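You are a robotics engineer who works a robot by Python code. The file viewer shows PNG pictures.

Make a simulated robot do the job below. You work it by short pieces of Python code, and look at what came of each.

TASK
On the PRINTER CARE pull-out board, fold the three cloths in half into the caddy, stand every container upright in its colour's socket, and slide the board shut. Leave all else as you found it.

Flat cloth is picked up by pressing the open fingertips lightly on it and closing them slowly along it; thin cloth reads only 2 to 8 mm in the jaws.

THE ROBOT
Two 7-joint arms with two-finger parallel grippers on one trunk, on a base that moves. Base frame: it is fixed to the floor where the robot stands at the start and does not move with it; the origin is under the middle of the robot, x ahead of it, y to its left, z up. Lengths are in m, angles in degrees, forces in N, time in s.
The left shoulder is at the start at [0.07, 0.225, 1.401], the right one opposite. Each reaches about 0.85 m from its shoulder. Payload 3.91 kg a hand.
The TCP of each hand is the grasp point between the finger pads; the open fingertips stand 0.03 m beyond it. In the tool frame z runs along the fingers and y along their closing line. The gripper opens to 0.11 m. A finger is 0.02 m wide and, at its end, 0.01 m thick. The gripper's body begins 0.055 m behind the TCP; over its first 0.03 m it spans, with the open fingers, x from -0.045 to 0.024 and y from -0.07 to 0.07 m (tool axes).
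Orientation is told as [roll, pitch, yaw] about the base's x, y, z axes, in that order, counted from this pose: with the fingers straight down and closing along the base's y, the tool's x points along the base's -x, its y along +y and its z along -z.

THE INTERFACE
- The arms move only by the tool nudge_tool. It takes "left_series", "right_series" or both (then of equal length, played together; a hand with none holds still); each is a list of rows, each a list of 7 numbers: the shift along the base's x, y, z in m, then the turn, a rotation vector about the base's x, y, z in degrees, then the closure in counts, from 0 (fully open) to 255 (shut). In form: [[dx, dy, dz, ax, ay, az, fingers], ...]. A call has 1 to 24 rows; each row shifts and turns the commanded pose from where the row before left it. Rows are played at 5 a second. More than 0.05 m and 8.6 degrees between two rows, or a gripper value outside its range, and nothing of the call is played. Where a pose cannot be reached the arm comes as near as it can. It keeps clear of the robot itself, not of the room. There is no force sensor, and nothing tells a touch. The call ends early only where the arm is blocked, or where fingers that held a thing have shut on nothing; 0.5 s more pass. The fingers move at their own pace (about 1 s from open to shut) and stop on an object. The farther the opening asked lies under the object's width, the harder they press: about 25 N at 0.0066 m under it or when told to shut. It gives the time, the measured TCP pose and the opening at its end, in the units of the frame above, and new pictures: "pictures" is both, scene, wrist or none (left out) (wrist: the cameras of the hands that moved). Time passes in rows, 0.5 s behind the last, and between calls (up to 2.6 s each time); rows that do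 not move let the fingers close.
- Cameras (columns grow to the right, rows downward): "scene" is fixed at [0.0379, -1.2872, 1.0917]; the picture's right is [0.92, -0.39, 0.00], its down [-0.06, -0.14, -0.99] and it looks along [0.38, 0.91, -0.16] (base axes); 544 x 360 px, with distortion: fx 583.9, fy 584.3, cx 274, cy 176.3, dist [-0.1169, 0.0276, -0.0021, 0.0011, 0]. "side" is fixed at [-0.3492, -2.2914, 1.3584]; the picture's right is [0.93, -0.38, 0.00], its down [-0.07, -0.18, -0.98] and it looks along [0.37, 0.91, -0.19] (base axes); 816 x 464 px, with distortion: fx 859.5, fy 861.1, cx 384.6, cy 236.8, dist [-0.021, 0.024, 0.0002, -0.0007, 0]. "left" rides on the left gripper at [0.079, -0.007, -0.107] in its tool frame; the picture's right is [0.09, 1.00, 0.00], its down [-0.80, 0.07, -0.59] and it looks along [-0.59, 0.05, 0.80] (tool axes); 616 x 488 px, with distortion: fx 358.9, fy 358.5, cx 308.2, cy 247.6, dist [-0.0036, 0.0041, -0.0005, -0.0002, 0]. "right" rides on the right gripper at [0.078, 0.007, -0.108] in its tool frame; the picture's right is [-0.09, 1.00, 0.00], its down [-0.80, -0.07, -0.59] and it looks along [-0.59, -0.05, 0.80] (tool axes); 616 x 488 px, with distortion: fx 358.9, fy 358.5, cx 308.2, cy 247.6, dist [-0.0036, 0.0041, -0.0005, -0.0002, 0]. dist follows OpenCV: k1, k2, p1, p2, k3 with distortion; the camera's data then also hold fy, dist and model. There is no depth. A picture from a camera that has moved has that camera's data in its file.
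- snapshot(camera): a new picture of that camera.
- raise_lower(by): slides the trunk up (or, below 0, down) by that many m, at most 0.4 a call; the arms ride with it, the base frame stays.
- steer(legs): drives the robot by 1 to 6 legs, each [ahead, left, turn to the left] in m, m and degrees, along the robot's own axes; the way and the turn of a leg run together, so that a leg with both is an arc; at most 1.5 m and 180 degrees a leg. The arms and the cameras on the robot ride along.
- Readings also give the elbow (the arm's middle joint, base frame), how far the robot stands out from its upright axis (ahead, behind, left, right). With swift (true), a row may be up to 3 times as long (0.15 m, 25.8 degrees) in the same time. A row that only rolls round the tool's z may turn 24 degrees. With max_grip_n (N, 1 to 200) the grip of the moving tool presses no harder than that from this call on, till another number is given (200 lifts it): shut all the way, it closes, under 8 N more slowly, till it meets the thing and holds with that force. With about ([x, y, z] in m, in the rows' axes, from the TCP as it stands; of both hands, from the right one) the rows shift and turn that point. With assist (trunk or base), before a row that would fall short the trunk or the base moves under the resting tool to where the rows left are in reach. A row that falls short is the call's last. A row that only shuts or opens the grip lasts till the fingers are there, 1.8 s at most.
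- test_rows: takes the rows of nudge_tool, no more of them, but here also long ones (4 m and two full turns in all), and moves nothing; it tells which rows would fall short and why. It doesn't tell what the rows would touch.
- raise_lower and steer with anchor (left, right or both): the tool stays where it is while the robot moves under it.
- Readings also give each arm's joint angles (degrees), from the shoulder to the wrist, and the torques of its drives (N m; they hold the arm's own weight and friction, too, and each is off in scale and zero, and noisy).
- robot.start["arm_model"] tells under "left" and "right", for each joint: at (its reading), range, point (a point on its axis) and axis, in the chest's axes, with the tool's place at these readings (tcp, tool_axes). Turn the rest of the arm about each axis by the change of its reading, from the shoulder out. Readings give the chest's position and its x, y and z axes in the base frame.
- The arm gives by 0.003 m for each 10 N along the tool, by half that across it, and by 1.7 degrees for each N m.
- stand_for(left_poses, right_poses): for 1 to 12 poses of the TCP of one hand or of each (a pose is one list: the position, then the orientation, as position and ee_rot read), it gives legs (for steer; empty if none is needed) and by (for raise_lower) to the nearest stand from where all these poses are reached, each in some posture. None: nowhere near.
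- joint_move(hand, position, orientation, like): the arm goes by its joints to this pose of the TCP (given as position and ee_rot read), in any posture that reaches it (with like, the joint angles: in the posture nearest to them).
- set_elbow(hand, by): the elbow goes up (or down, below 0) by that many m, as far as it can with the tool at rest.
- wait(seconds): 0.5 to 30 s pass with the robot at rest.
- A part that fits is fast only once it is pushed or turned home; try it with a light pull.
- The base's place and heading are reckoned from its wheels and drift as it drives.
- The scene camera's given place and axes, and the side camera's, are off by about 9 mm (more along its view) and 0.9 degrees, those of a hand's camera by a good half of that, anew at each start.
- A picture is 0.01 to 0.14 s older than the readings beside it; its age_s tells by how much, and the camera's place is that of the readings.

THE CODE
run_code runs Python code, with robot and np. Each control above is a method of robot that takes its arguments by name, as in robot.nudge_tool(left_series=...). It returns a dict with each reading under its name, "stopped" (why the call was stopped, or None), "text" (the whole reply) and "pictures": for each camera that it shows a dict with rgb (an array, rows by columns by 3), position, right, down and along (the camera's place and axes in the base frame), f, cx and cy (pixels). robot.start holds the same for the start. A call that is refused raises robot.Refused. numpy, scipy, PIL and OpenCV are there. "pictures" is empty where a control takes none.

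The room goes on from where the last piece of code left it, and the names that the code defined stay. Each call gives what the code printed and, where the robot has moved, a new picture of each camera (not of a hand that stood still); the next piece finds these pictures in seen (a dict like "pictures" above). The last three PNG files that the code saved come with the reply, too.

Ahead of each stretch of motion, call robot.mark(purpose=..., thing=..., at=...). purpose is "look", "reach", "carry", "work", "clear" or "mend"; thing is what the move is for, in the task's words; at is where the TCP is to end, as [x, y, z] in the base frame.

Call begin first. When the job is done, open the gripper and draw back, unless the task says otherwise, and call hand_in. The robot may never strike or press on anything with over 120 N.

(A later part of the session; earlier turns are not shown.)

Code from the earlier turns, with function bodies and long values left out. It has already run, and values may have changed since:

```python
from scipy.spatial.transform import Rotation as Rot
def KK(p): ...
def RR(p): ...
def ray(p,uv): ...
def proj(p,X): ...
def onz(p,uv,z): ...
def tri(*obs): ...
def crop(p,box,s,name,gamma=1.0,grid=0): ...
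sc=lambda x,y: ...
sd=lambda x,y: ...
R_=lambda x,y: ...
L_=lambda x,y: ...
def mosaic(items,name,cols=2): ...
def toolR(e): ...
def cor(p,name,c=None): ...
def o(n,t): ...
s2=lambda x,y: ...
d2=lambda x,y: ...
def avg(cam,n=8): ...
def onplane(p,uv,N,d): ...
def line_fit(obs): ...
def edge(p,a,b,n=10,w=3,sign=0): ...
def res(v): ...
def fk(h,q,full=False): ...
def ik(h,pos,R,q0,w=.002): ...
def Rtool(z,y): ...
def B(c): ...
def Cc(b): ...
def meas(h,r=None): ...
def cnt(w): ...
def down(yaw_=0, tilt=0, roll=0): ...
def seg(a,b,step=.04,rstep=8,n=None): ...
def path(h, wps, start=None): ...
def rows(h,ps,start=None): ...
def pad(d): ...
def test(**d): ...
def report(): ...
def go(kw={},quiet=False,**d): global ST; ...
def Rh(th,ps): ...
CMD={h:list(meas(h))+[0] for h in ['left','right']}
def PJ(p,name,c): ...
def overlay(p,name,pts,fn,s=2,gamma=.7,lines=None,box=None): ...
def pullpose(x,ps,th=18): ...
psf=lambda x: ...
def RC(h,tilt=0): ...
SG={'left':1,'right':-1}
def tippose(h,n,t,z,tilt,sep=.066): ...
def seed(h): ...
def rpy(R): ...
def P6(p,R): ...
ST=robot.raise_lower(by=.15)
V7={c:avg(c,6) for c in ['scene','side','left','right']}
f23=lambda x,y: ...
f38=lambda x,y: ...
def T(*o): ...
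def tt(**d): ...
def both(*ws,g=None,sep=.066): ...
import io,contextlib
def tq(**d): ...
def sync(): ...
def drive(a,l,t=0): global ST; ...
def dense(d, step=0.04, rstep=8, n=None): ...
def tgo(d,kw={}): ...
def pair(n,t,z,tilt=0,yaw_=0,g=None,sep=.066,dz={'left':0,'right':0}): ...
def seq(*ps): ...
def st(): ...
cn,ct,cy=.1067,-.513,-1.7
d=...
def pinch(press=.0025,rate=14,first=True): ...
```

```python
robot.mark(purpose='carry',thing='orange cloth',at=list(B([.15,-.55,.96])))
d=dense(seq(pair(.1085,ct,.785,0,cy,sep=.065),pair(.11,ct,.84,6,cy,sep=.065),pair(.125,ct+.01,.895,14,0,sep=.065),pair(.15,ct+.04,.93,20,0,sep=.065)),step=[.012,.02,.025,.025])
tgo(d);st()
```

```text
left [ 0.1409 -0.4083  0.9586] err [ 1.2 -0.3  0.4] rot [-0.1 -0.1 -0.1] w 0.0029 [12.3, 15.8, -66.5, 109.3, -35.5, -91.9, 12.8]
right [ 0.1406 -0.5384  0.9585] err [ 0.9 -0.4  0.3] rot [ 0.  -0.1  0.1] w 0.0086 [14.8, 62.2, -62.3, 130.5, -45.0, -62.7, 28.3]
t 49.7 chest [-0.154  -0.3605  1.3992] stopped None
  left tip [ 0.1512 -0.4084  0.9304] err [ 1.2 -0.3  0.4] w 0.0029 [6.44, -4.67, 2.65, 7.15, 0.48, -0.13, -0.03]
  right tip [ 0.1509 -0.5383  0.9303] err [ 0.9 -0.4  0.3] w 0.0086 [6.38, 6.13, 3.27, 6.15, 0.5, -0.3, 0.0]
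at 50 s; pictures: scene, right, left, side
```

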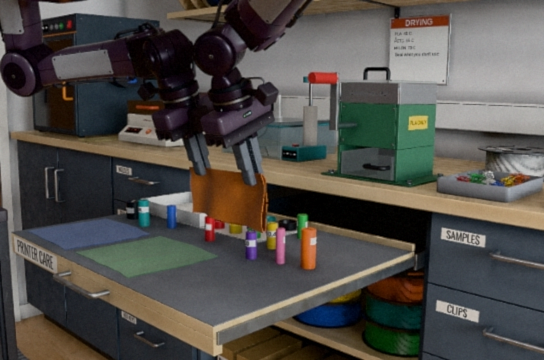

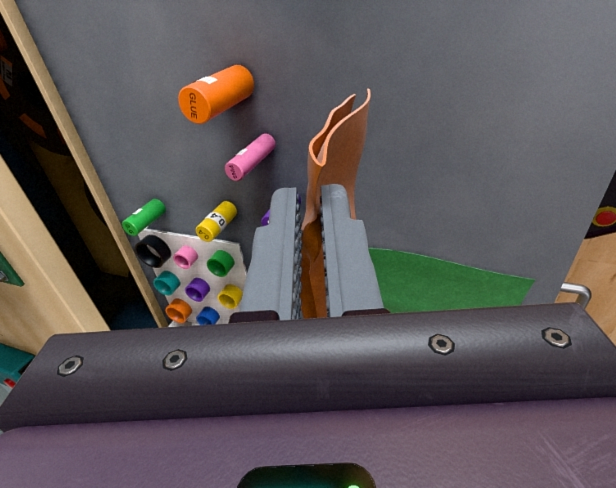

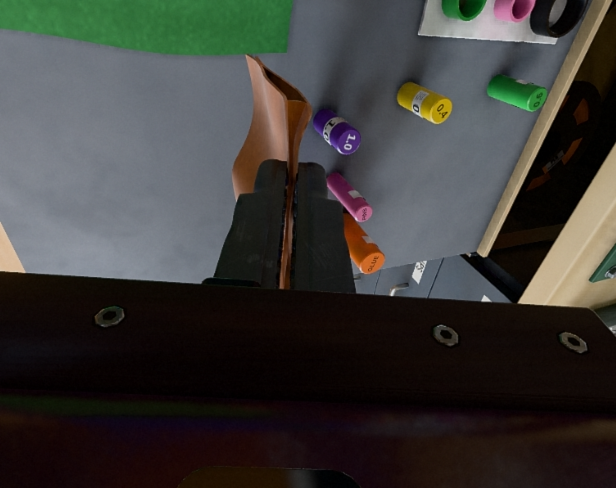

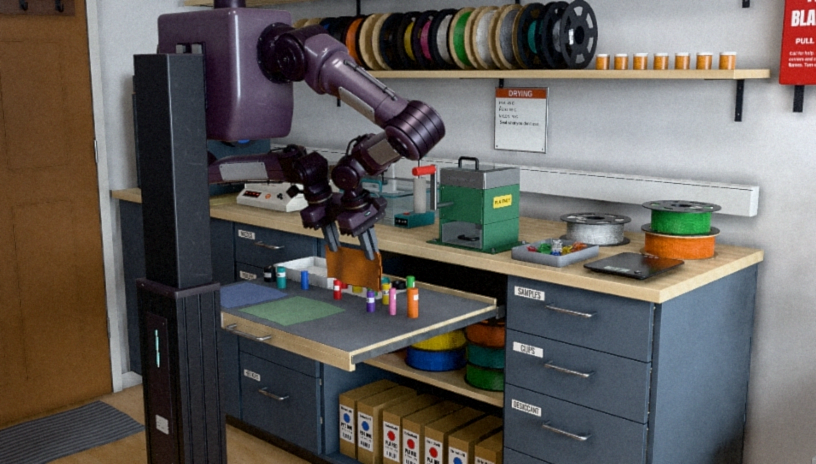

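```python
V9=dict(seen)
robot.mark(purpose='carry',thing='orange cloth',at=list(B([.43,-.14,.93])))
drive(0,.185);sync()
TC=-.075
d=dense(seq(pair(.27,-.17,.935,20,0,sep=.065),pair(.38,TC-.01,.925,22,0,sep=.065),pair(.425,TC,.895,24,0,sep=.065)),step=[.04,.035,.02])
full={h:d[h][::2]+[p[h] for p in [pair(.44,TC,.835,25,sep=.065),pair(.40,TC,.80,28,sep=.065),pair(.35,TC,.772,30,sep=.065)]] for h in d}
print(tq(**full))
tgo(d);st()
```

```text
[-0.0737, -0.2221, 23.8] None
left [ 0.1398 -0.2216  0.9579] err [ 1.2 -0.3  0.4] rot [-0.1 -0.1 -0.1] w 0.0029 [12.2, 16.0, -66.6, 109.3, -35.5, -91.7, 12.9]
right [ 0.1398 -0.3519  0.9586] err [ 0.9 -0.4  0.3] rot [-0.  -0.1  0.1] w 0.0086 [14.8, 62.1, -62.4, 130.4, -44.9, -62.7, 28.2]
t 52.6 chest [-0.1546 -0.1735  1.3992] stopped None
every row is in reach
left [ 0.413  -0.0113  0.9226] err [ 0.2 -1.3  0.2] rot [-0.1 -0.2  0. ] w 0.0029 [21.1, 22.8, -31.3, 81.0, -37.5, -60.5, -21.8]
right [ 0.4133 -0.1395  0.9218] err [ 0.5  0.5 -0.6] rot [ 0.2 -0.  -0.2] w 0.0086 [47.5, 4.7, -68.7, 59.3, -44.3, -55.4, 15.8]
t 56.2 chest [-0.1518 -0.1728  1.3992] stopped None
  left tip [ 0.4253 -0.0114  0.8952] err [ 0.2 -1.3  0.2] w 0.0029 [13.46, 2.0, 4.41, 7.15, 0.72, 0.16, 0.03]
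  right tip [ 0.4255 -0.1395  0.8944] err [ 0.5  0.5 -0.6] w 0.0086 [16.9, -3.67, 4.43, 5.69, 0.65, -0.24, 0.04]
at 57 s; pictures: scene, right, left, side
```

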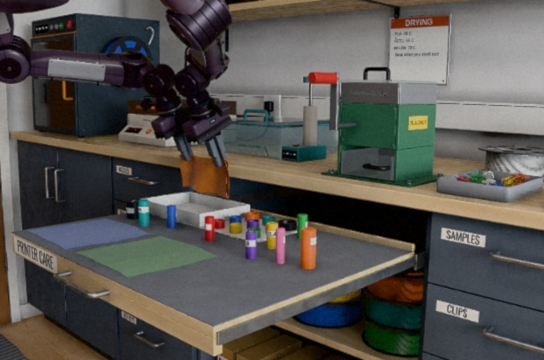

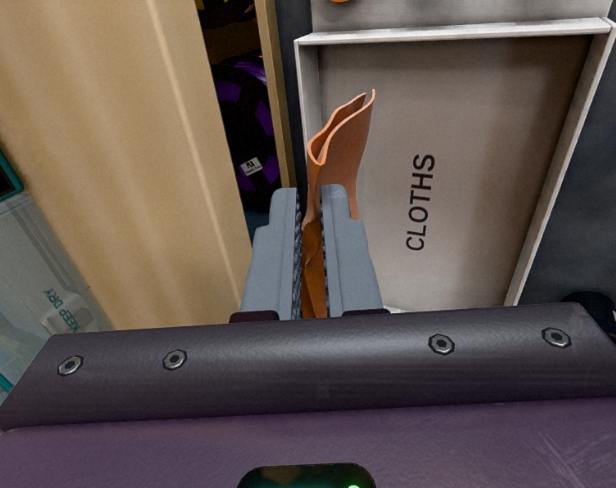

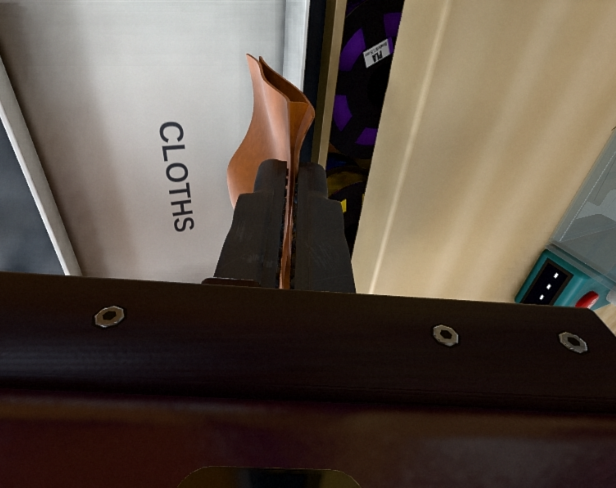

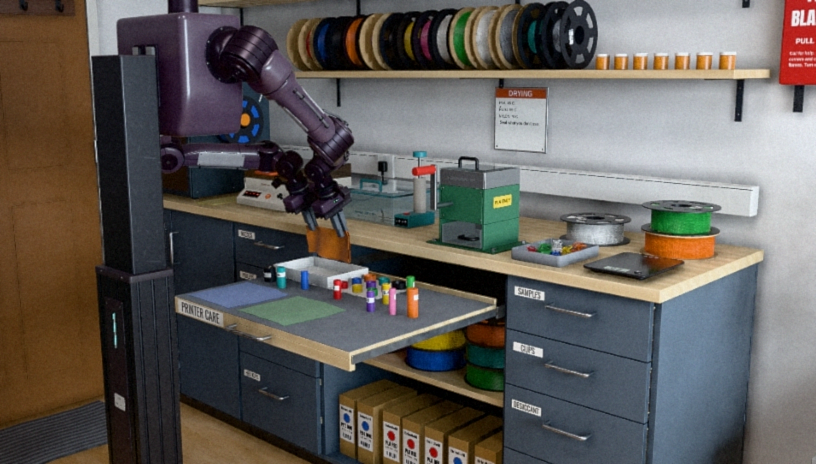

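```python
V10={c:avg(c,3) for c in ['left','right']};V10['scene']=seen['scene'];S10=ST
pL=cor(V10['left'],'left');pR=cor(V10['right'],'right');pS=cor(V10['scene'],'scene')
for n,p,u in [('rim BR',pR,(295,39)),('rim FR',pR,(611,24)),('rim F',pR,(515,305)),('rimB L',pL,(309,2)),('rimF L',pL,(0,62)),('rimF L',pL,(72,275))]:
    print(n,Cc(onz(p,u,.797)))
print('floor BR',Cc(onz(pR,(319,46),.764)),'floor B left',Cc(onz(pL,(285,5),.764)))
for z in [.81,.82]:
    print('hemR',Cc(onz(pR,(373,89),z)),Cc(onz(pR,(364,93),z)),'hemL',Cc(onz(pL,(247,55),z)),Cc(onz(pL,(259,57),z)))
mosaic([(V10['scene'],(140,140,270,230),8,.7,10)],'b.png',1)
print(T((pR,(373,89)),(pS,(229.5,199))))
```

```text
rim BR [ 0.4732 -0.1922  0.797 ]
rim FR [ 0.3219 -0.192   0.797 ]
rim F [ 0.3199 -0.0206  0.797 ]
rimB L [0.4729 0.0458 0.797 ]
rimF L [0.3257 0.0139 0.797 ]
rimF L [ 0.3209 -0.1095  0.797 ]
floor BR [ 0.4721 -0.1834  0.764 ] floor B left [0.4719 0.0419 0.764 ]
hemR [ 0.4225 -0.1681  0.81  ] [ 0.4276 -0.166   0.81  ] hemL [0.4341 0.0214 0.81  ] [0.4405 0.0206 0.81  ]
hemR [ 0.4198 -0.1706  0.82  ] [ 0.4246 -0.1686  0.82  ] hemL [0.4311 0.023  0.82  ] [0.4373 0.0223 0.82  ]
(array([ 0.4237, -0.1693,  0.8102]), [[np.float64(-2.2), np.float64(-2.1)], [np.float64(-0.7), np.float64(0.0)]])
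at 57 s; pictures: b.png
```

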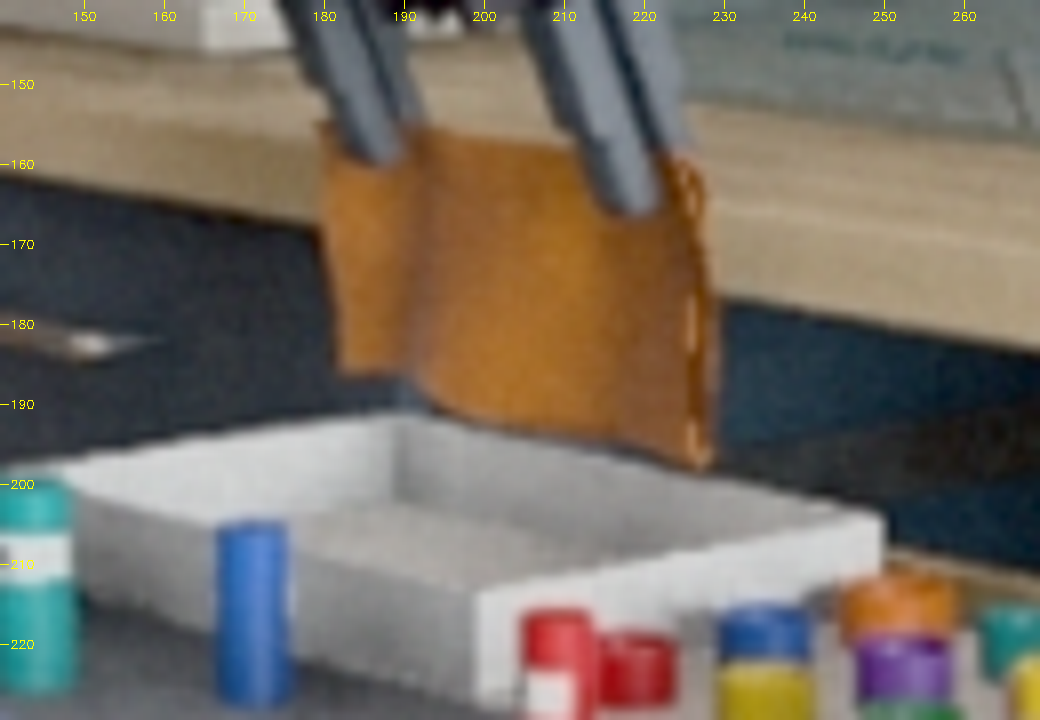

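```python
pS=cor(V7['scene'],'scene')
for n,u,v_ in [('black',(272,146),(272,78)),('teal',(320,174),(318,78)),('blue',(425,181),(424,99)),('red',(570,230),(569,142)),('purple',(727,297),(726,198)),('yellow',(806,259),(806,164)),('pink',(838,316),(840,185)),('orange',(944,334),(945,187)),('green',(921,220),(922,131))]:
    b=onz(pS,f38(*u),.759);o_,d_=ray(pS,f38(*v_));s=np.linalg.norm((b-o_)[:2])/np.linalg.norm(d_[:2]);print(n,Cc(b),(o_+s*d_)[2])
TC=-.074
def laypath(zf,t=TC,n0=.452,sep=.065):
    W=[(n0-.004,.105,24),(n0-.002,.088,24),(n0-.014,.078,23),(n0-.033,.064,22),(n0-.052,.046,21),(n0-.069,.027,19),(n0-.083,.010,18)]
    return seq(*[pair(n,t,zf+h,tl,0,sep=sep) for n,h,tl in W])
d=dense(laypath(.764),step=.014);print(len(d['left']),tq(**d))
```

```text
black [0.2592 0.0083 0.759 ] 0.8038625338007503
teal [ 0.2396 -0.0766  0.759 ] 0.8191397125402273
blue [ 0.2765 -0.1347  0.759 ] 0.809840155310971
red [ 0.2684 -0.2813  0.759 ] 0.8093695763998818
purple [ 0.2436 -0.4336  0.759 ] 0.8103306197147307
yellow [ 0.3218 -0.4131  0.759 ] 0.8111218223559342
pink [ 0.2606 -0.4942  0.759 ] 0.8250656933299725
orange [ 0.276  -0.5493  0.759 ] 0.8313427422296578
green [ 0.4265 -0.403   0.759 ] 0.8110127707786603
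15 every row is in reach
at 57 s; pictures: scene, side
```

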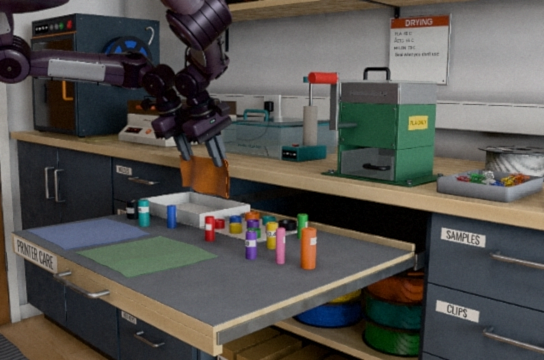

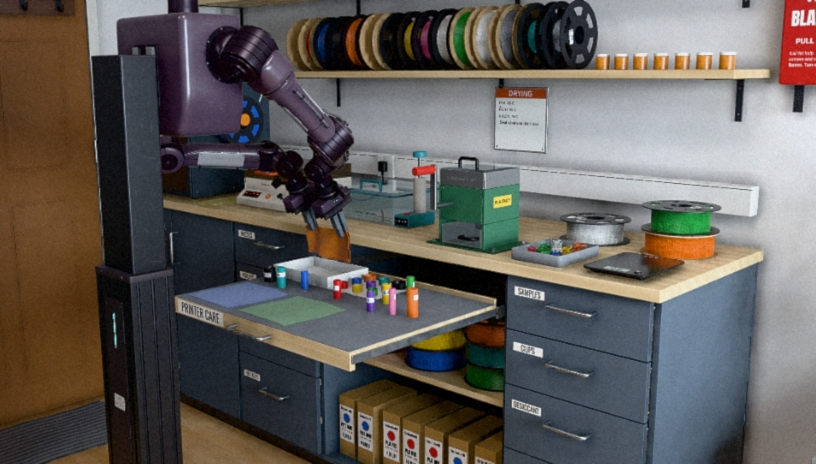

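```python
sync()
d=dense(laypath(.764,n0=.448),step=.014)
robot.mark(purpose='work',thing='orange cloth',at=list(B(d['right'][-1][0])))
tgo(d);st()
```

```text
left [ 0.3554 -0.0089  0.8026] err [-0.4  0.1  0.1] rot [-0.   0.2  0. ] w 0.0029 [18.3, 22.1, -41.4, 67.7, -26.3, -49.9, -25.8]
right [ 0.3552 -0.1397  0.8032] err [-0.6 -0.7  0.7] rot [-0.1 -0.2  0.2] w 0.0086 [40.7, -1.0, -76.8, 43.8, -31.4, -45.6, 9.1]
t 60.6 chest [-0.1524 -0.1727  1.3992] stopped None
  left tip [ 0.3645 -0.0089  0.774 ] err [-0.4  0.1  0.1] w 0.0029 [12.46, 1.64, 3.94, 6.02, 0.65, 0.09, 0.0]
  right tip [ 0.3645 -0.1397  0.7747] err [-0.6 -0.7  0.7] w 0.0086 [15.77, -4.97, 3.13, 5.04, 0.52, -0.19, 0.02]
at 61 s; pictures: scene, right, left, side
```

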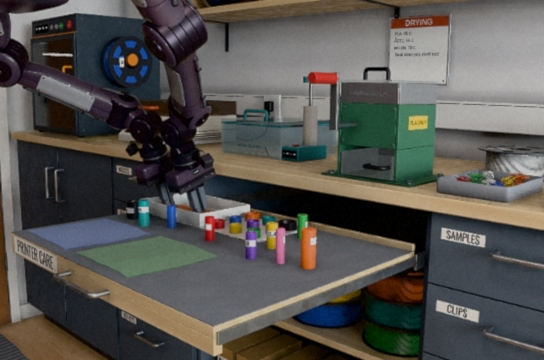

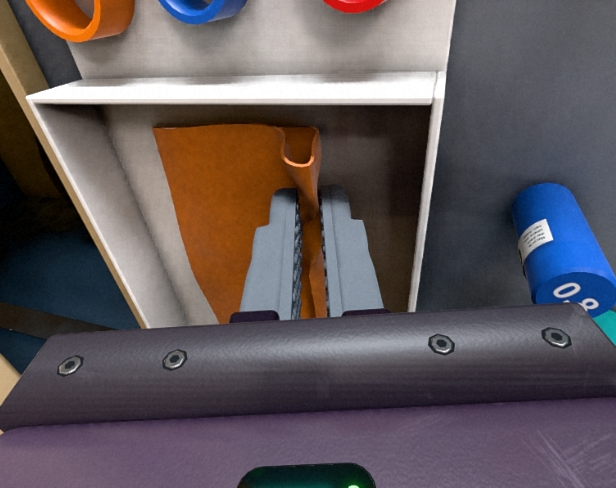

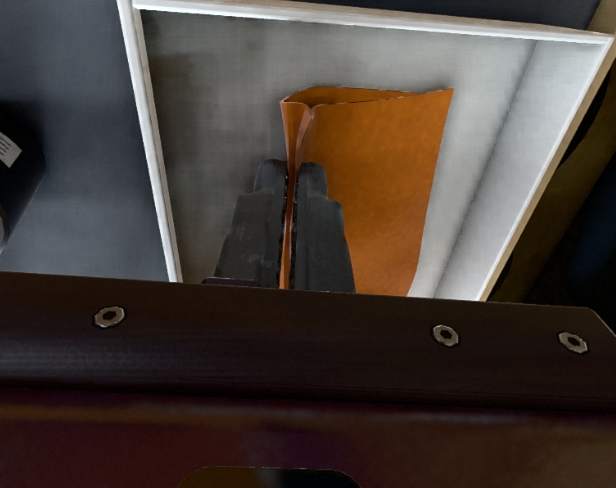

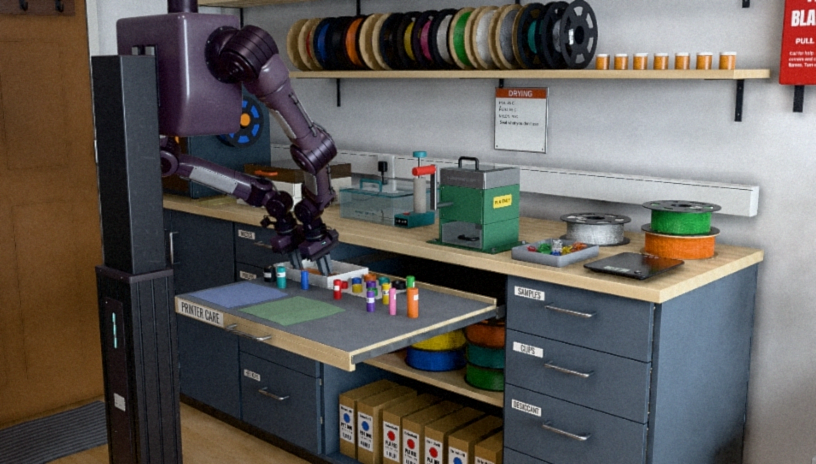

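```python
robot.mark(purpose='clear',thing='orange cloth',at=list(B([.33,-.14,.89])))
def release(n,zf,t=TC,sep=.065):
    g=cnt(.02)
    return seq(pair(n,t,zf+.012,18,sep=sep,g=g),pair(n,t,zf+.013,18,sep=sep,g=g),pair(n,t,zf+.014,18,sep=sep,g=g),pair(n,t,zf+.022,18,sep=sep,g=g),pair(n-.003,t,zf+.034,18,sep=sep,g=g),pair(n-.008,t,zf+.05,18,sep=sep,g=g),pair(n-.014,t,zf+.075,18,sep=sep,g=g),pair(n-.02,t,zf+.10,18,sep=sep,g=g))
tgo(release(.365,.764));st()
```

```text
left [ 0.3342 -0.0087  0.893 ] err [-1.5  0.3  0.5] rot [-0.1  0.3  0. ] w 0.0199 [11.2, 24.7, -28.5, 88.8, -44.0, -63.6, -16.2]
right [ 0.3339 -0.1397  0.8931] err [-1.8 -0.7  0.6] rot [-0.2 -0.1  0.2] w 0.0195 [39.3, 7.6, -67.2, 68.6, -50.2, -60.7, 21.5]
t 63.3 chest [-0.1526 -0.1727  1.3998] stopped None
  left tip [ 0.3433 -0.0087  0.8644] err [-1.5  0.3  0.5] w 0.0199 [11.23, 2.72, 3.94, 6.89, 0.6, 0.04, 0.04]
  right tip [ 0.3433 -0.1398  0.8646] err [-1.8 -0.7  0.6] w 0.0195 [14.87, -3.91, 4.25, 6.25, 0.49, -0.26, 0.03]
at 63 s; pictures: scene, right, left, side
```

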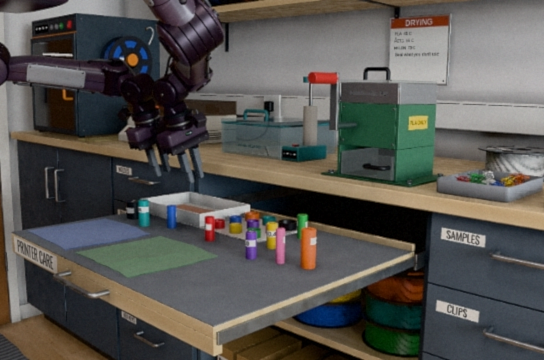

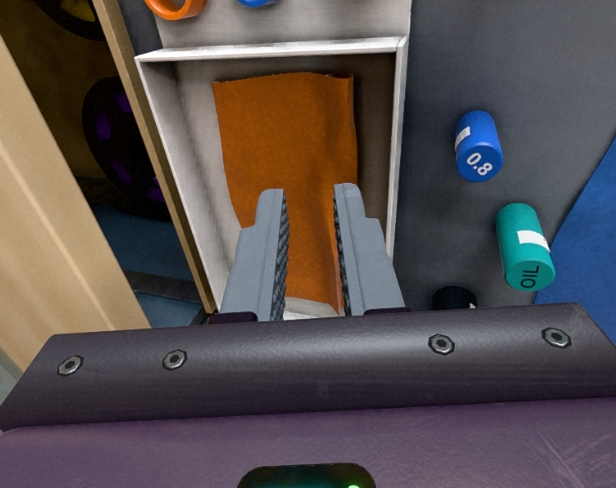

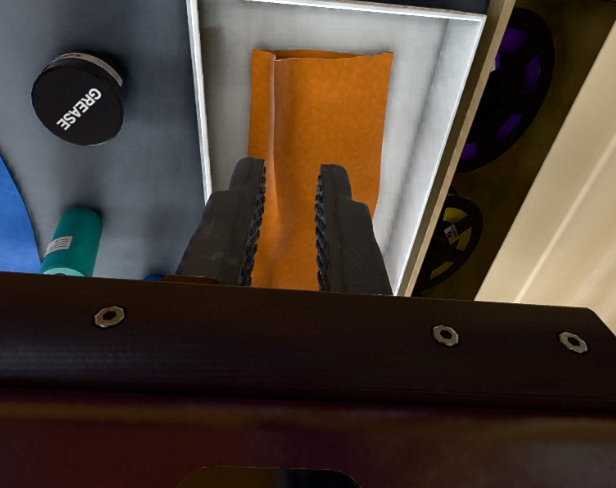

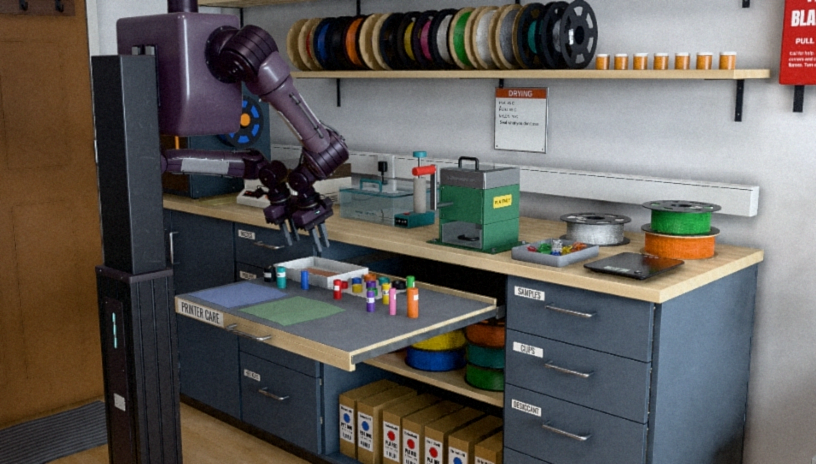

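```python
V11={c:avg(c,4) for c in ['left','right','scene']};S11=ST
mosaic([(V11['left'],(220,20,420,220),3.5,.7,20),(V11['right'],(190,40,390,240),3.5,.7,20)],'a.png')
pL=cor(V11['left'],'left');pR=cor(V11['right'],'right')
for n,p,u in [('hemL',pL,(393,53)),('foldL',pL,(253,49)),('hemR',pR,(213,82)),('foldR',pR,(353,74))]: print(n,Cc(onz(p,u,.768)))
crop(V11['scene'],(130,180,270,240),9,'b.png',.8,10)
```

```text
hemL [0.4339 0.0266 0.768 ]
foldL [0.3478 0.0251 0.768 ]
hemR [ 0.4399 -0.1711  0.768 ]
foldR [ 0.3459 -0.174   0.768 ]
at 63 s; pictures: a.png, b.png
```

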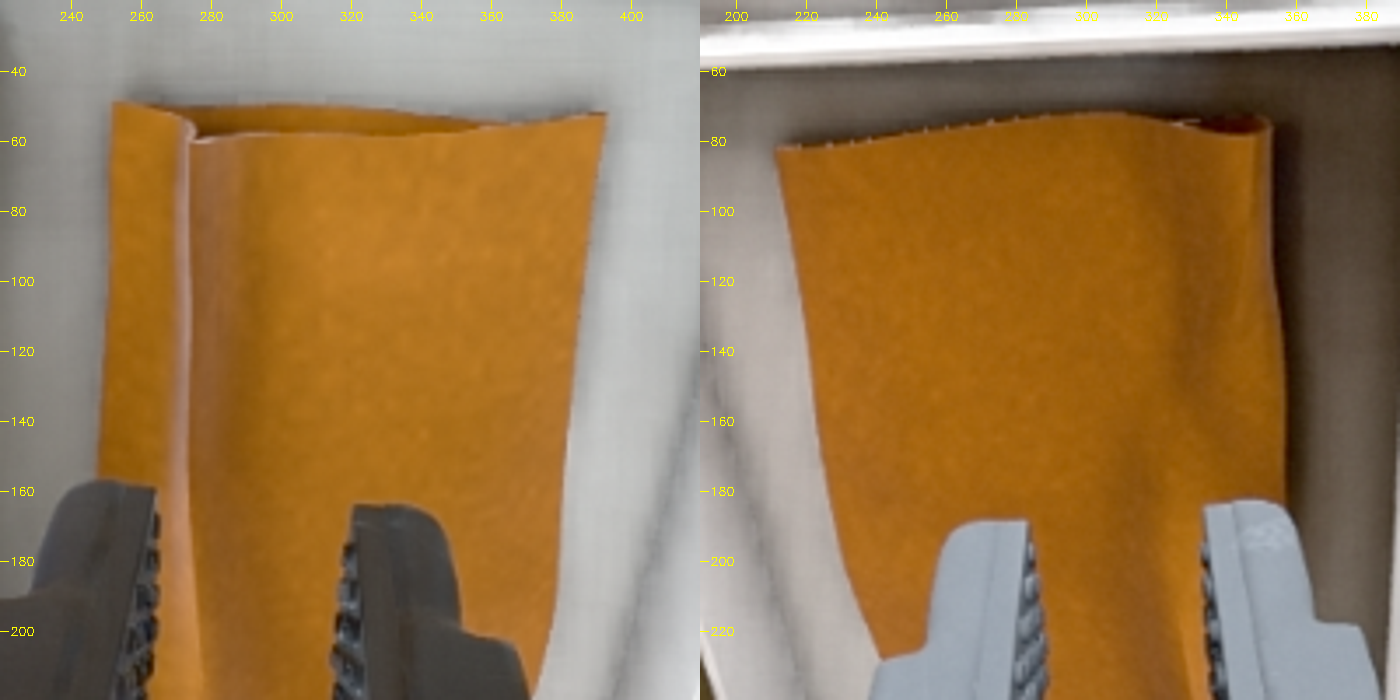

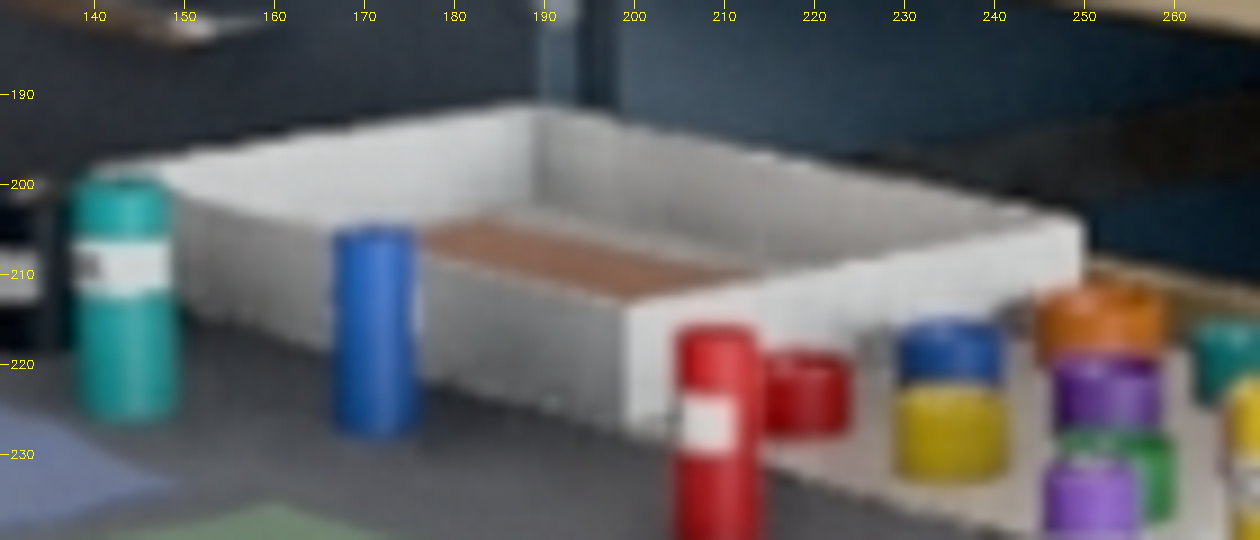

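```python
sync()
robot.mark(purpose='reach',thing='green cloth',at=list(B([.104,-.352,.79])))
g=cnt(.05)
d=dense(seq(pair(.2,-.205,.865,13,0,g=g),pair(.106,-.286,.825,6,-1.5,g=g)))
tgo(d);st()
```

```text
left [ 0.1054 -0.22    0.8544] err [ 0.8 -0.1 -0.4] rot [ 0.4 -0.3  0. ] w 0.05 [4.9, 13.1, -62.8, 93.7, -27.6, -80.3, -0.7]
right [ 0.1021 -0.3528  0.8545] err [ 1.  -0.9 -0.3] rot [0.2 0.1 0.2] w 0.0496 [14.1, 53.1, -68.2, 111.8, -45.8, -53.6, 26.6]
t 66.3 chest [-0.1546 -0.1755  1.3989] stopped None
  left tip [ 0.1087 -0.2199  0.8246] err [ 0.8 -0.1 -0.4] w 0.05 [5.27, -4.02, 1.57, 7.55, 0.23, 0.03, 0.02]
  right tip [ 0.1052 -0.3527  0.8247] err [ 1.  -0.9 -0.3] w 0.0496 [6.7, 4.3, 3.13, 5.92, 0.09, -0.23, 0.08]
at 66 s; pictures: scene, right, left, side
```

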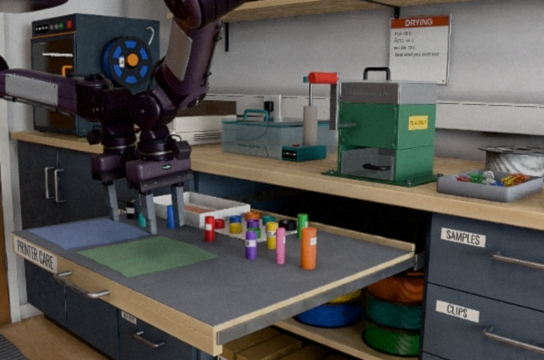

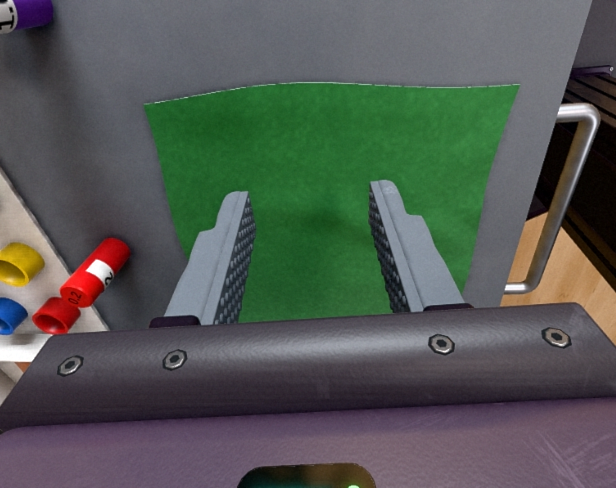

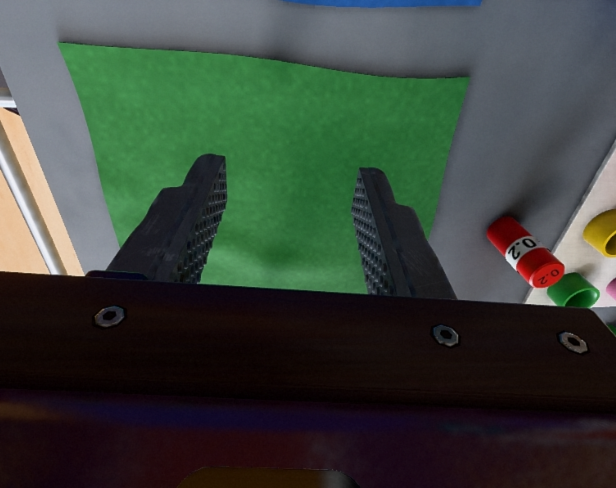

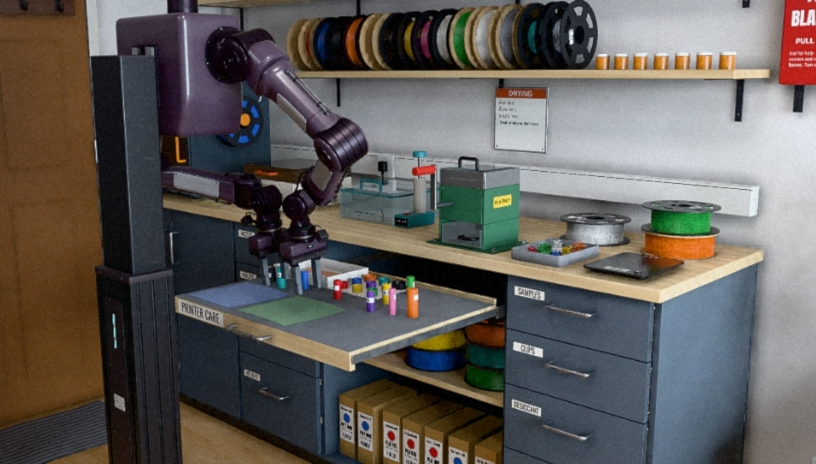

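```python
V12=dict(seen)
def clothfit(V,FL,BL,BR,FR):
    pL=cor(V['left'],'left');pR=cor(V['right'],'right')
    c=[Cc(onz(p,u,.761)) for p,u in [(pL,FL),(pL,BL),(pR,BR),(pR,FR)]];print(np.array(c))
    m=np.mean(c,0);a=(c[0]+c[1]-c[2]-c[3]);b=(c[1]+c[2]-c[0]-c[3])
    y=np.degrees((np.arctan2(-a[0],a[1])+np.arctan2(b[1],b[0]))/2);print(m,y);return m[0],m[1],y
cn,ct,cy=clothfit(V12,(59,42.5),(469,77),(144.5,104),(519,85))
def grab(cn,ct,cy):
    sync()
    d=dense(seq(pair(cn,ct,.795,0,cy),pair(cn,ct,.772,0,cy),pair(cn,ct,.764,0,cy),pair(cn,ct,.759,0,cy),pair(cn,ct,.7587,0,cy)),step=[.02,.014,.01,.01,.01])
    e=seq(*[pair(cn,ct,.7587,0,cy,g=g) for g in list(np.linspace(cnt(.05),255,9)[1:])+[255,255,255]])
    ok=tgo({h:d[h]+e[h] for h in d},kw=dict(max_grip_n=25));st()
    if not ok and ST['stopped'] and 'held thing' in ST['stopped']: pinch(first=False)
grab(cn,ct,cy)
```

```text
[[ 0.0108 -0.1822  0.761 ]
 [ 0.2057 -0.1888  0.761 ]
 [ 0.2014 -0.3872  0.761 ]
 [ 0.0064 -0.3799  0.761 ]]
[ 0.1061 -0.2845  0.761 ] -1.64747355505861
t: 69.7
left_position: [0.188, -0.1562, 0.7917]
left_ee_rot: [0.0, -0.1, -67.9]
left_gripper_width: 0.0353
left_joint angles: [5.2, 8.0, -58.7, 78.3, -28.7, -71.8, -5.6]
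left_joint torques: [5.95, -5.51, 0.55, 6.28, 0.17, 0.06, 0.02]
left_elbow: [-0.076, 0.049, 1.102]
right_position: [0.2376, -0.2771, 0.7914]
right_ee_rot: [0.0, 0.0, 112.1]
right_gripper_width: 0.0361
right_joint angles: [14.9, 44.6, -69.0, 95.8, -45.6, -47.7, 22.0]
right_joint torques: [6.47, 3.74, 2.52, 4.85, 0.21, -0.08, 0.01]
right_elbow: [0.22, -0.555, 1.182]
left joints allow a turn about the tool's z of: [270.0, -140.0]
right joints allow a turn about the tool's z of: [280.0, -240.0]
trunk travel left (down, up): [-0.894, 0.046]
robot x, y, heading: [-0.0737, -0.2221, 23.8]
stands out: [0.33, 0.26, 0.32, 0.5]
chest position: [-0.0706, -0.2231, 1.3987]
chest axes: [[0.9149, 0.4038, -0.002], [-0.4038, 0.9149, 0.001], [0.0022, -0.0001, 1.0]]
stopped in row 9 (right hand): the held thing left the tool; the commanded pose is now the measured one
left [ 0.1086 -0.219   0.7917] err [ 0.7 -0.4  3. ] rot [-0.1  0.  -0.1] w 0.0353 [5.2, 8.0, -58.7, 78.3, -28.7, -71.8, -5.6]
right [ 0.105  -0.3496  0.7914] err [0.9 0.9 2.7] rot [ 0.   0.  -0.1] w 0.0361 [14.9, 44.6, -69.0, 95.8, -45.6, -47.7, 22.0]
t 69.7 chest [-0.1549 -0.1754  1.3987] stopped stopped in row 9 (right hand): the held thing left the tool; the commanded pose is now the measured one
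  left tip [ 0.1086 -0.219   0.7617] err [ 0.7 -0.4  3. ] w 0.0353 [5.95, -5.51, 0.55, 6.28, 0.17, 0.06, 0.02]
  right tip [ 0.105  -0.3496  0.7614] err [0.9 0.9 2.7] w 0.0361 [6.47, 3.74, 2.52, 4.85, 0.21, -0.08, 0.01]
stopped in row 5 (right hand): the held thing left the tool; the commanded pose is now the measured one
  left tip [ 0.1069 -0.22    0.7618] err [-1.5 -0.9  2.6] w 0.0063 [6.42, -4.88, 0.54, 6.47, 0.23, 0.15, 0.03]
  right tip [ 0.1053 -0.3484  0.7615] err [0.4 1.1 2.6] w 0.0065 [6.55, 4.14, 2.88, 4.93, 0.3, -0.16, 0.01]
None
  left tip [ 0.1065 -0.2202  0.7616] err [-0.4 -0.2  2.3] w 0.0021 [6.12, -3.82, 1.36, 5.54, 0.33, 0.06, 0.01]
  right tip [ 0.106  -0.3485  0.7614] err [ 0.7 -0.2  2.4] w 0.0025 [6.43, 4.27, 2.44, 3.76, 0.13, -0.26, 0.06]
at 73 s; pictures: scene, right, left, side
```

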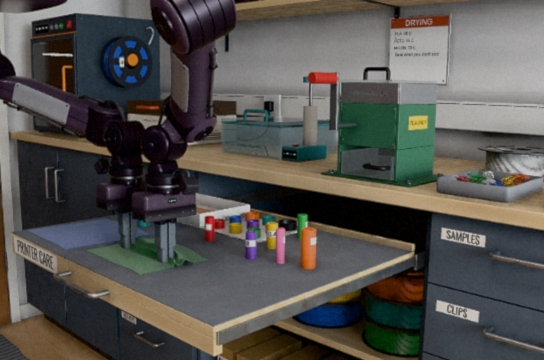

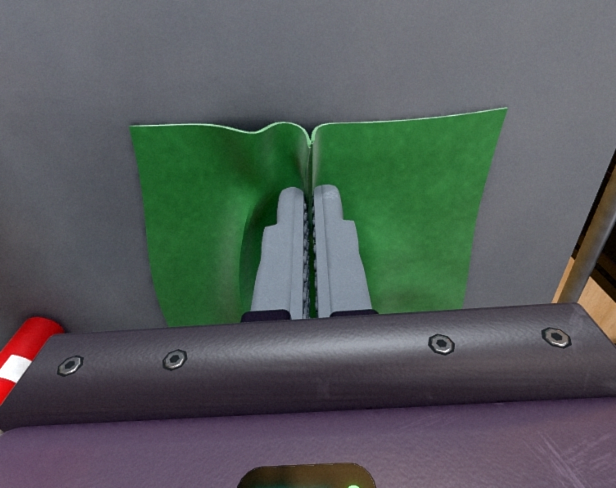

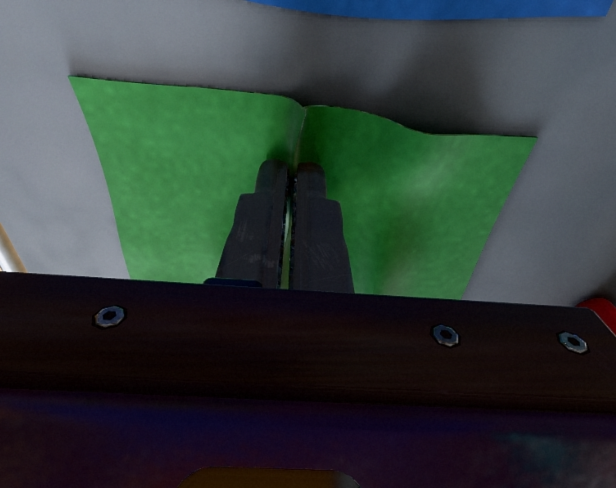

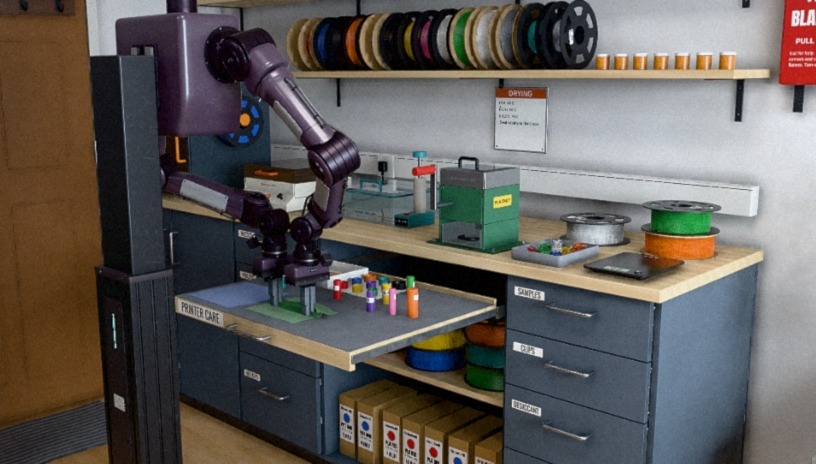

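```python
robot.mark(purpose='carry',thing='green cloth',at=list(B([.43,-.14,.93])))
SEP=.0645
d=dense(seq(pair(.1063,ct,.785,0,cy,sep=SEP),pair(.108,ct,.84,6,cy,sep=SEP),pair(.125,ct+.01,.895,14,0,sep=SEP),pair(.15,ct+.035,.93,20,0,sep=SEP)),step=[.012,.02,.025,.025])
tgo(d);st()
V13={c:avg(c,3) for c in ['left','right','scene']}
mosaic([(V13['left'],(200,20,400,220),3.5,.7,20),(V13['right'],(230,40,430,240),3.5,.7,20)],'a.png')
```

```text
left [ 0.1405 -0.1842  0.9572] err [ 0.7  0.9 -1. ] rot [-0.1  0.1 -0.2] w 0.0021 [9.8, 23.8, -65.3, 115.3, -27.2, -89.3, 4.7]
right [ 0.1408 -0.3131  0.9574] err [ 1.   0.9 -0.8] rot [ 0.3 -0.1  0.1] w 0.0025 [15.1, 51.5, -60.9, 127.6, -56.4, -68.7, 36.1]
t 76.8 chest [-0.1545 -0.1748  1.3989] stopped None
  left tip [ 0.1507 -0.1842  0.929 ] err [ 0.7  0.9 -1. ] w 0.0021 [6.77, -2.73, 2.38, 7.16, 0.52, -0.02, 0.02]
  right tip [ 0.1511 -0.313   0.9292] err [ 1.   0.9 -0.8] w 0.0025 [6.35, 4.02, 3.29, 6.2, 0.44, -0.29, 0.03]
at 78 s; pictures: scene, right, left, side, a.png
```

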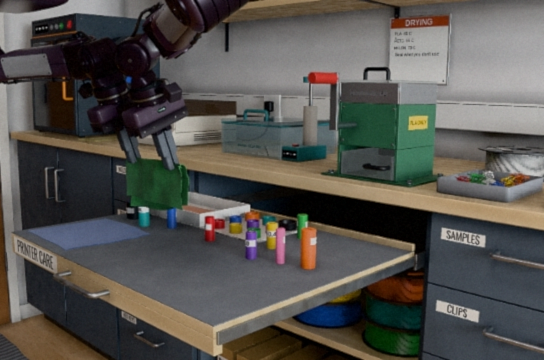

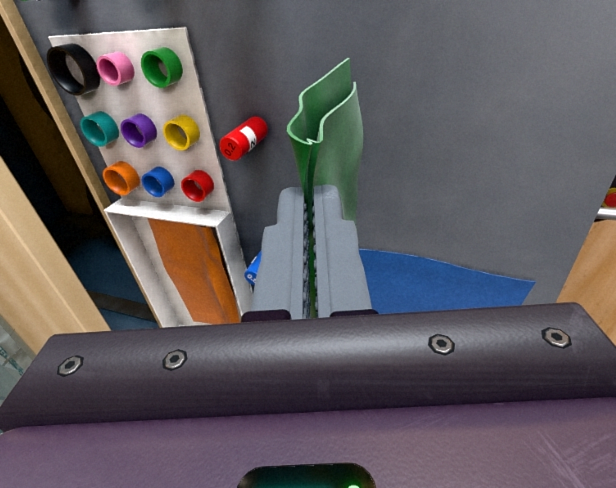

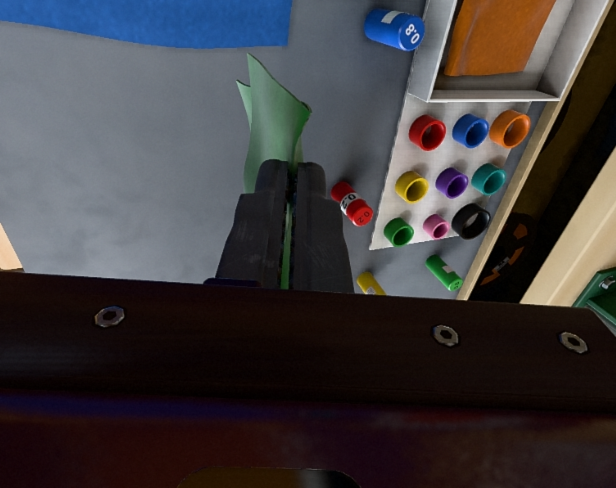

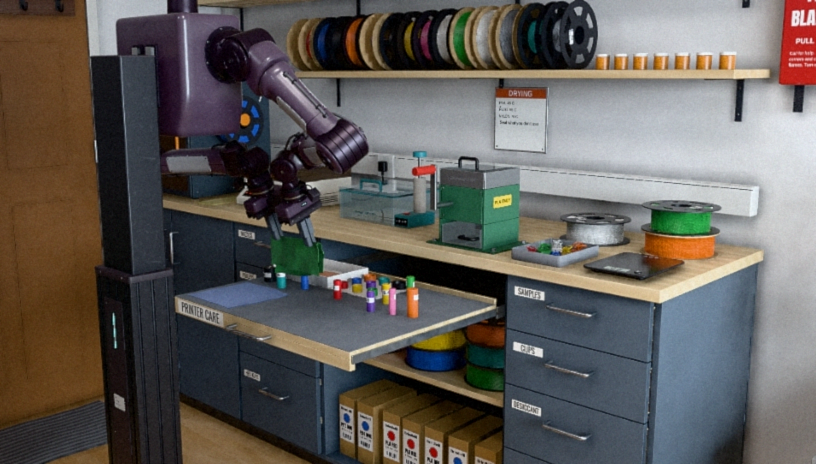

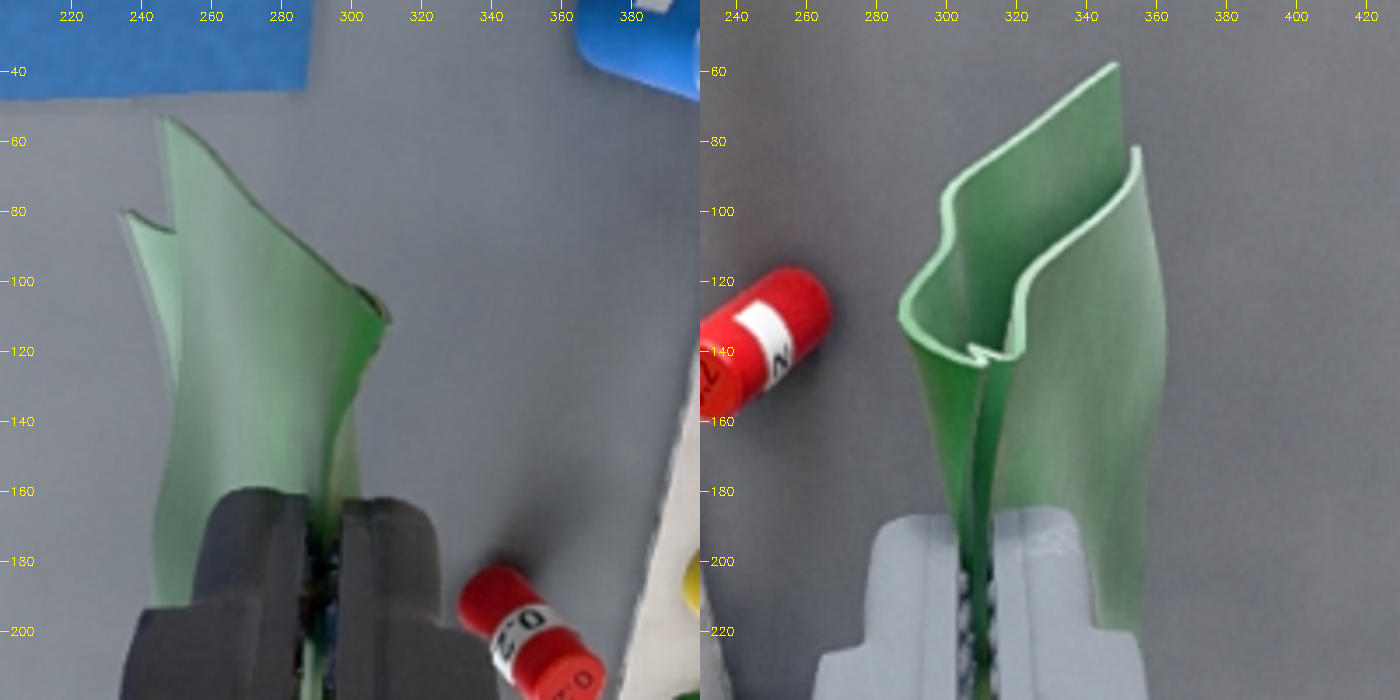

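```python
V13['scene']=avg('scene',12);V13['side']=avg('side',12)
mosaic([(V13['scene'],(115,145,205,225),8,.55,10),(V13['side'],(255,220,345,300),8,.55,10)],'a.png')
pR=cor(V13['right'],'right');pL=cor(V13['left'],'left')
for z in [.83,.84,.85,.86]:
    print(z,[Cc(onz(p,u,z))[:2] for p,u in [(pR,(348,58)),(pR,(354.5,81)),(pL,(246,53)),(pL,(235,80))]])
    print('   ',PJ(V13['scene'],'scene',[Cc(onz(p,u,z)) for p,u in [(pR,(348,58)),(pR,(354.5,81)),(pL,(246,53)),(pL,(235,80))]]).round(1).tolist())
```

```text
0.83 [array([ 0.1603, -0.3549]), array([ 0.1566, -0.3426]), array([ 0.1556, -0.1532]), array([ 0.149 , -0.1671])]
    [[190.1, 221.5], [184.6, 220.7], [129.7, 205.5], [130.6, 207.0]]
0.84 [array([ 0.1577, -0.3566]), array([ 0.1541, -0.3449]), array([ 0.1534, -0.1517]), array([ 0.1472, -0.1649])]
    [[189.5, 216.6], [184.1, 215.9], [128.2, 200.9], [129.1, 202.3]]
0.85 [array([ 0.155 , -0.3583]), array([ 0.1517, -0.3471]), array([ 0.1513, -0.1501]), array([ 0.1454, -0.1627])]
    [[188.8, 211.8], [183.7, 211.1], [126.8, 196.3], [127.6, 197.5]]
0.86 [array([ 0.1524, -0.36  ]), array([ 0.1492, -0.3493]), array([ 0.1492, -0.1485]), array([ 0.1436, -0.1605])]
    [[188.2, 206.9], [183.3, 206.2], [125.4, 191.7], [126.2, 192.8]]
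at 78 s; pictures: a.png
```

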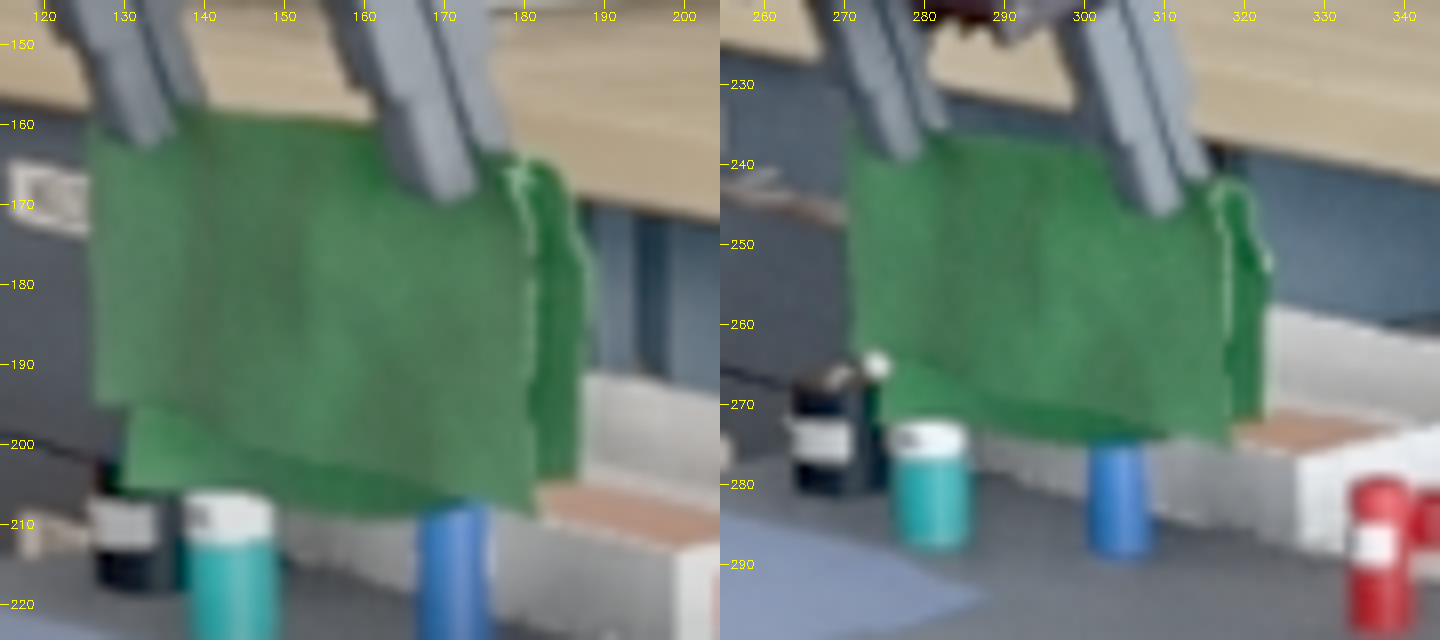

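```python
sync();TG=-.069
d=dense(seq(pair(.20,-.21,.955,23,0,sep=SEP),pair(.30,-.12,.95,23,0,sep=SEP),pair(.40,TG,.925,23,0,sep=SEP),pair(.436,TG,.895,24,0,sep=SEP),pair(.440,TG,.872,24,0,sep=SEP),pair(.440,TG,.845,24,0,sep=SEP)),step=[.03,.04,.035,.02,.012,.009])
print(len(d['left']));tgo(d);st()
V14={c:avg(c,3) for c in ['left','right','scene']}
mosaic([(V14['left'],(200,0,400,200),3.5,.7,20),(V14['right'],(230,20,430,220),3.5,.7,20)],'a.png')
crop(V14['scene'],(150,160,270,235),9,'b.png',.7,10)
```

```text
19
left [ 0.427  -0.0052  0.8728] err [-0.8 -0.7  0.4] rot [0.1 0.1 0.2] w 0.0021 [21.5, 18.9, -32.1, 70.0, -25.3, -54.9, -34.5]
right [ 0.427  -0.1346  0.8733] err [-0.8 -1.1  0.9] rot [-0.3  0.1 -0.1] w 0.0025 [44.5, -1.5, -67.4, 45.5, -29.8, -51.3, 0.1]
t 82.6 chest [-0.1516 -0.1729  1.3987] stopped None
  left tip [ 0.4391 -0.0051  0.8454] err [-0.8 -0.7  0.4] w 0.0021 [14.65, 1.11, 3.84, 6.98, 0.6, 0.23, -0.01]
  right tip [ 0.4391 -0.1348  0.8459] err [-0.8 -1.1  0.9] w 0.0025 [16.94, -4.97, 3.4, 5.66, 0.65, -0.18, 0.06]
at 83 s; pictures: scene, right, left, side, a.png, b.png
```

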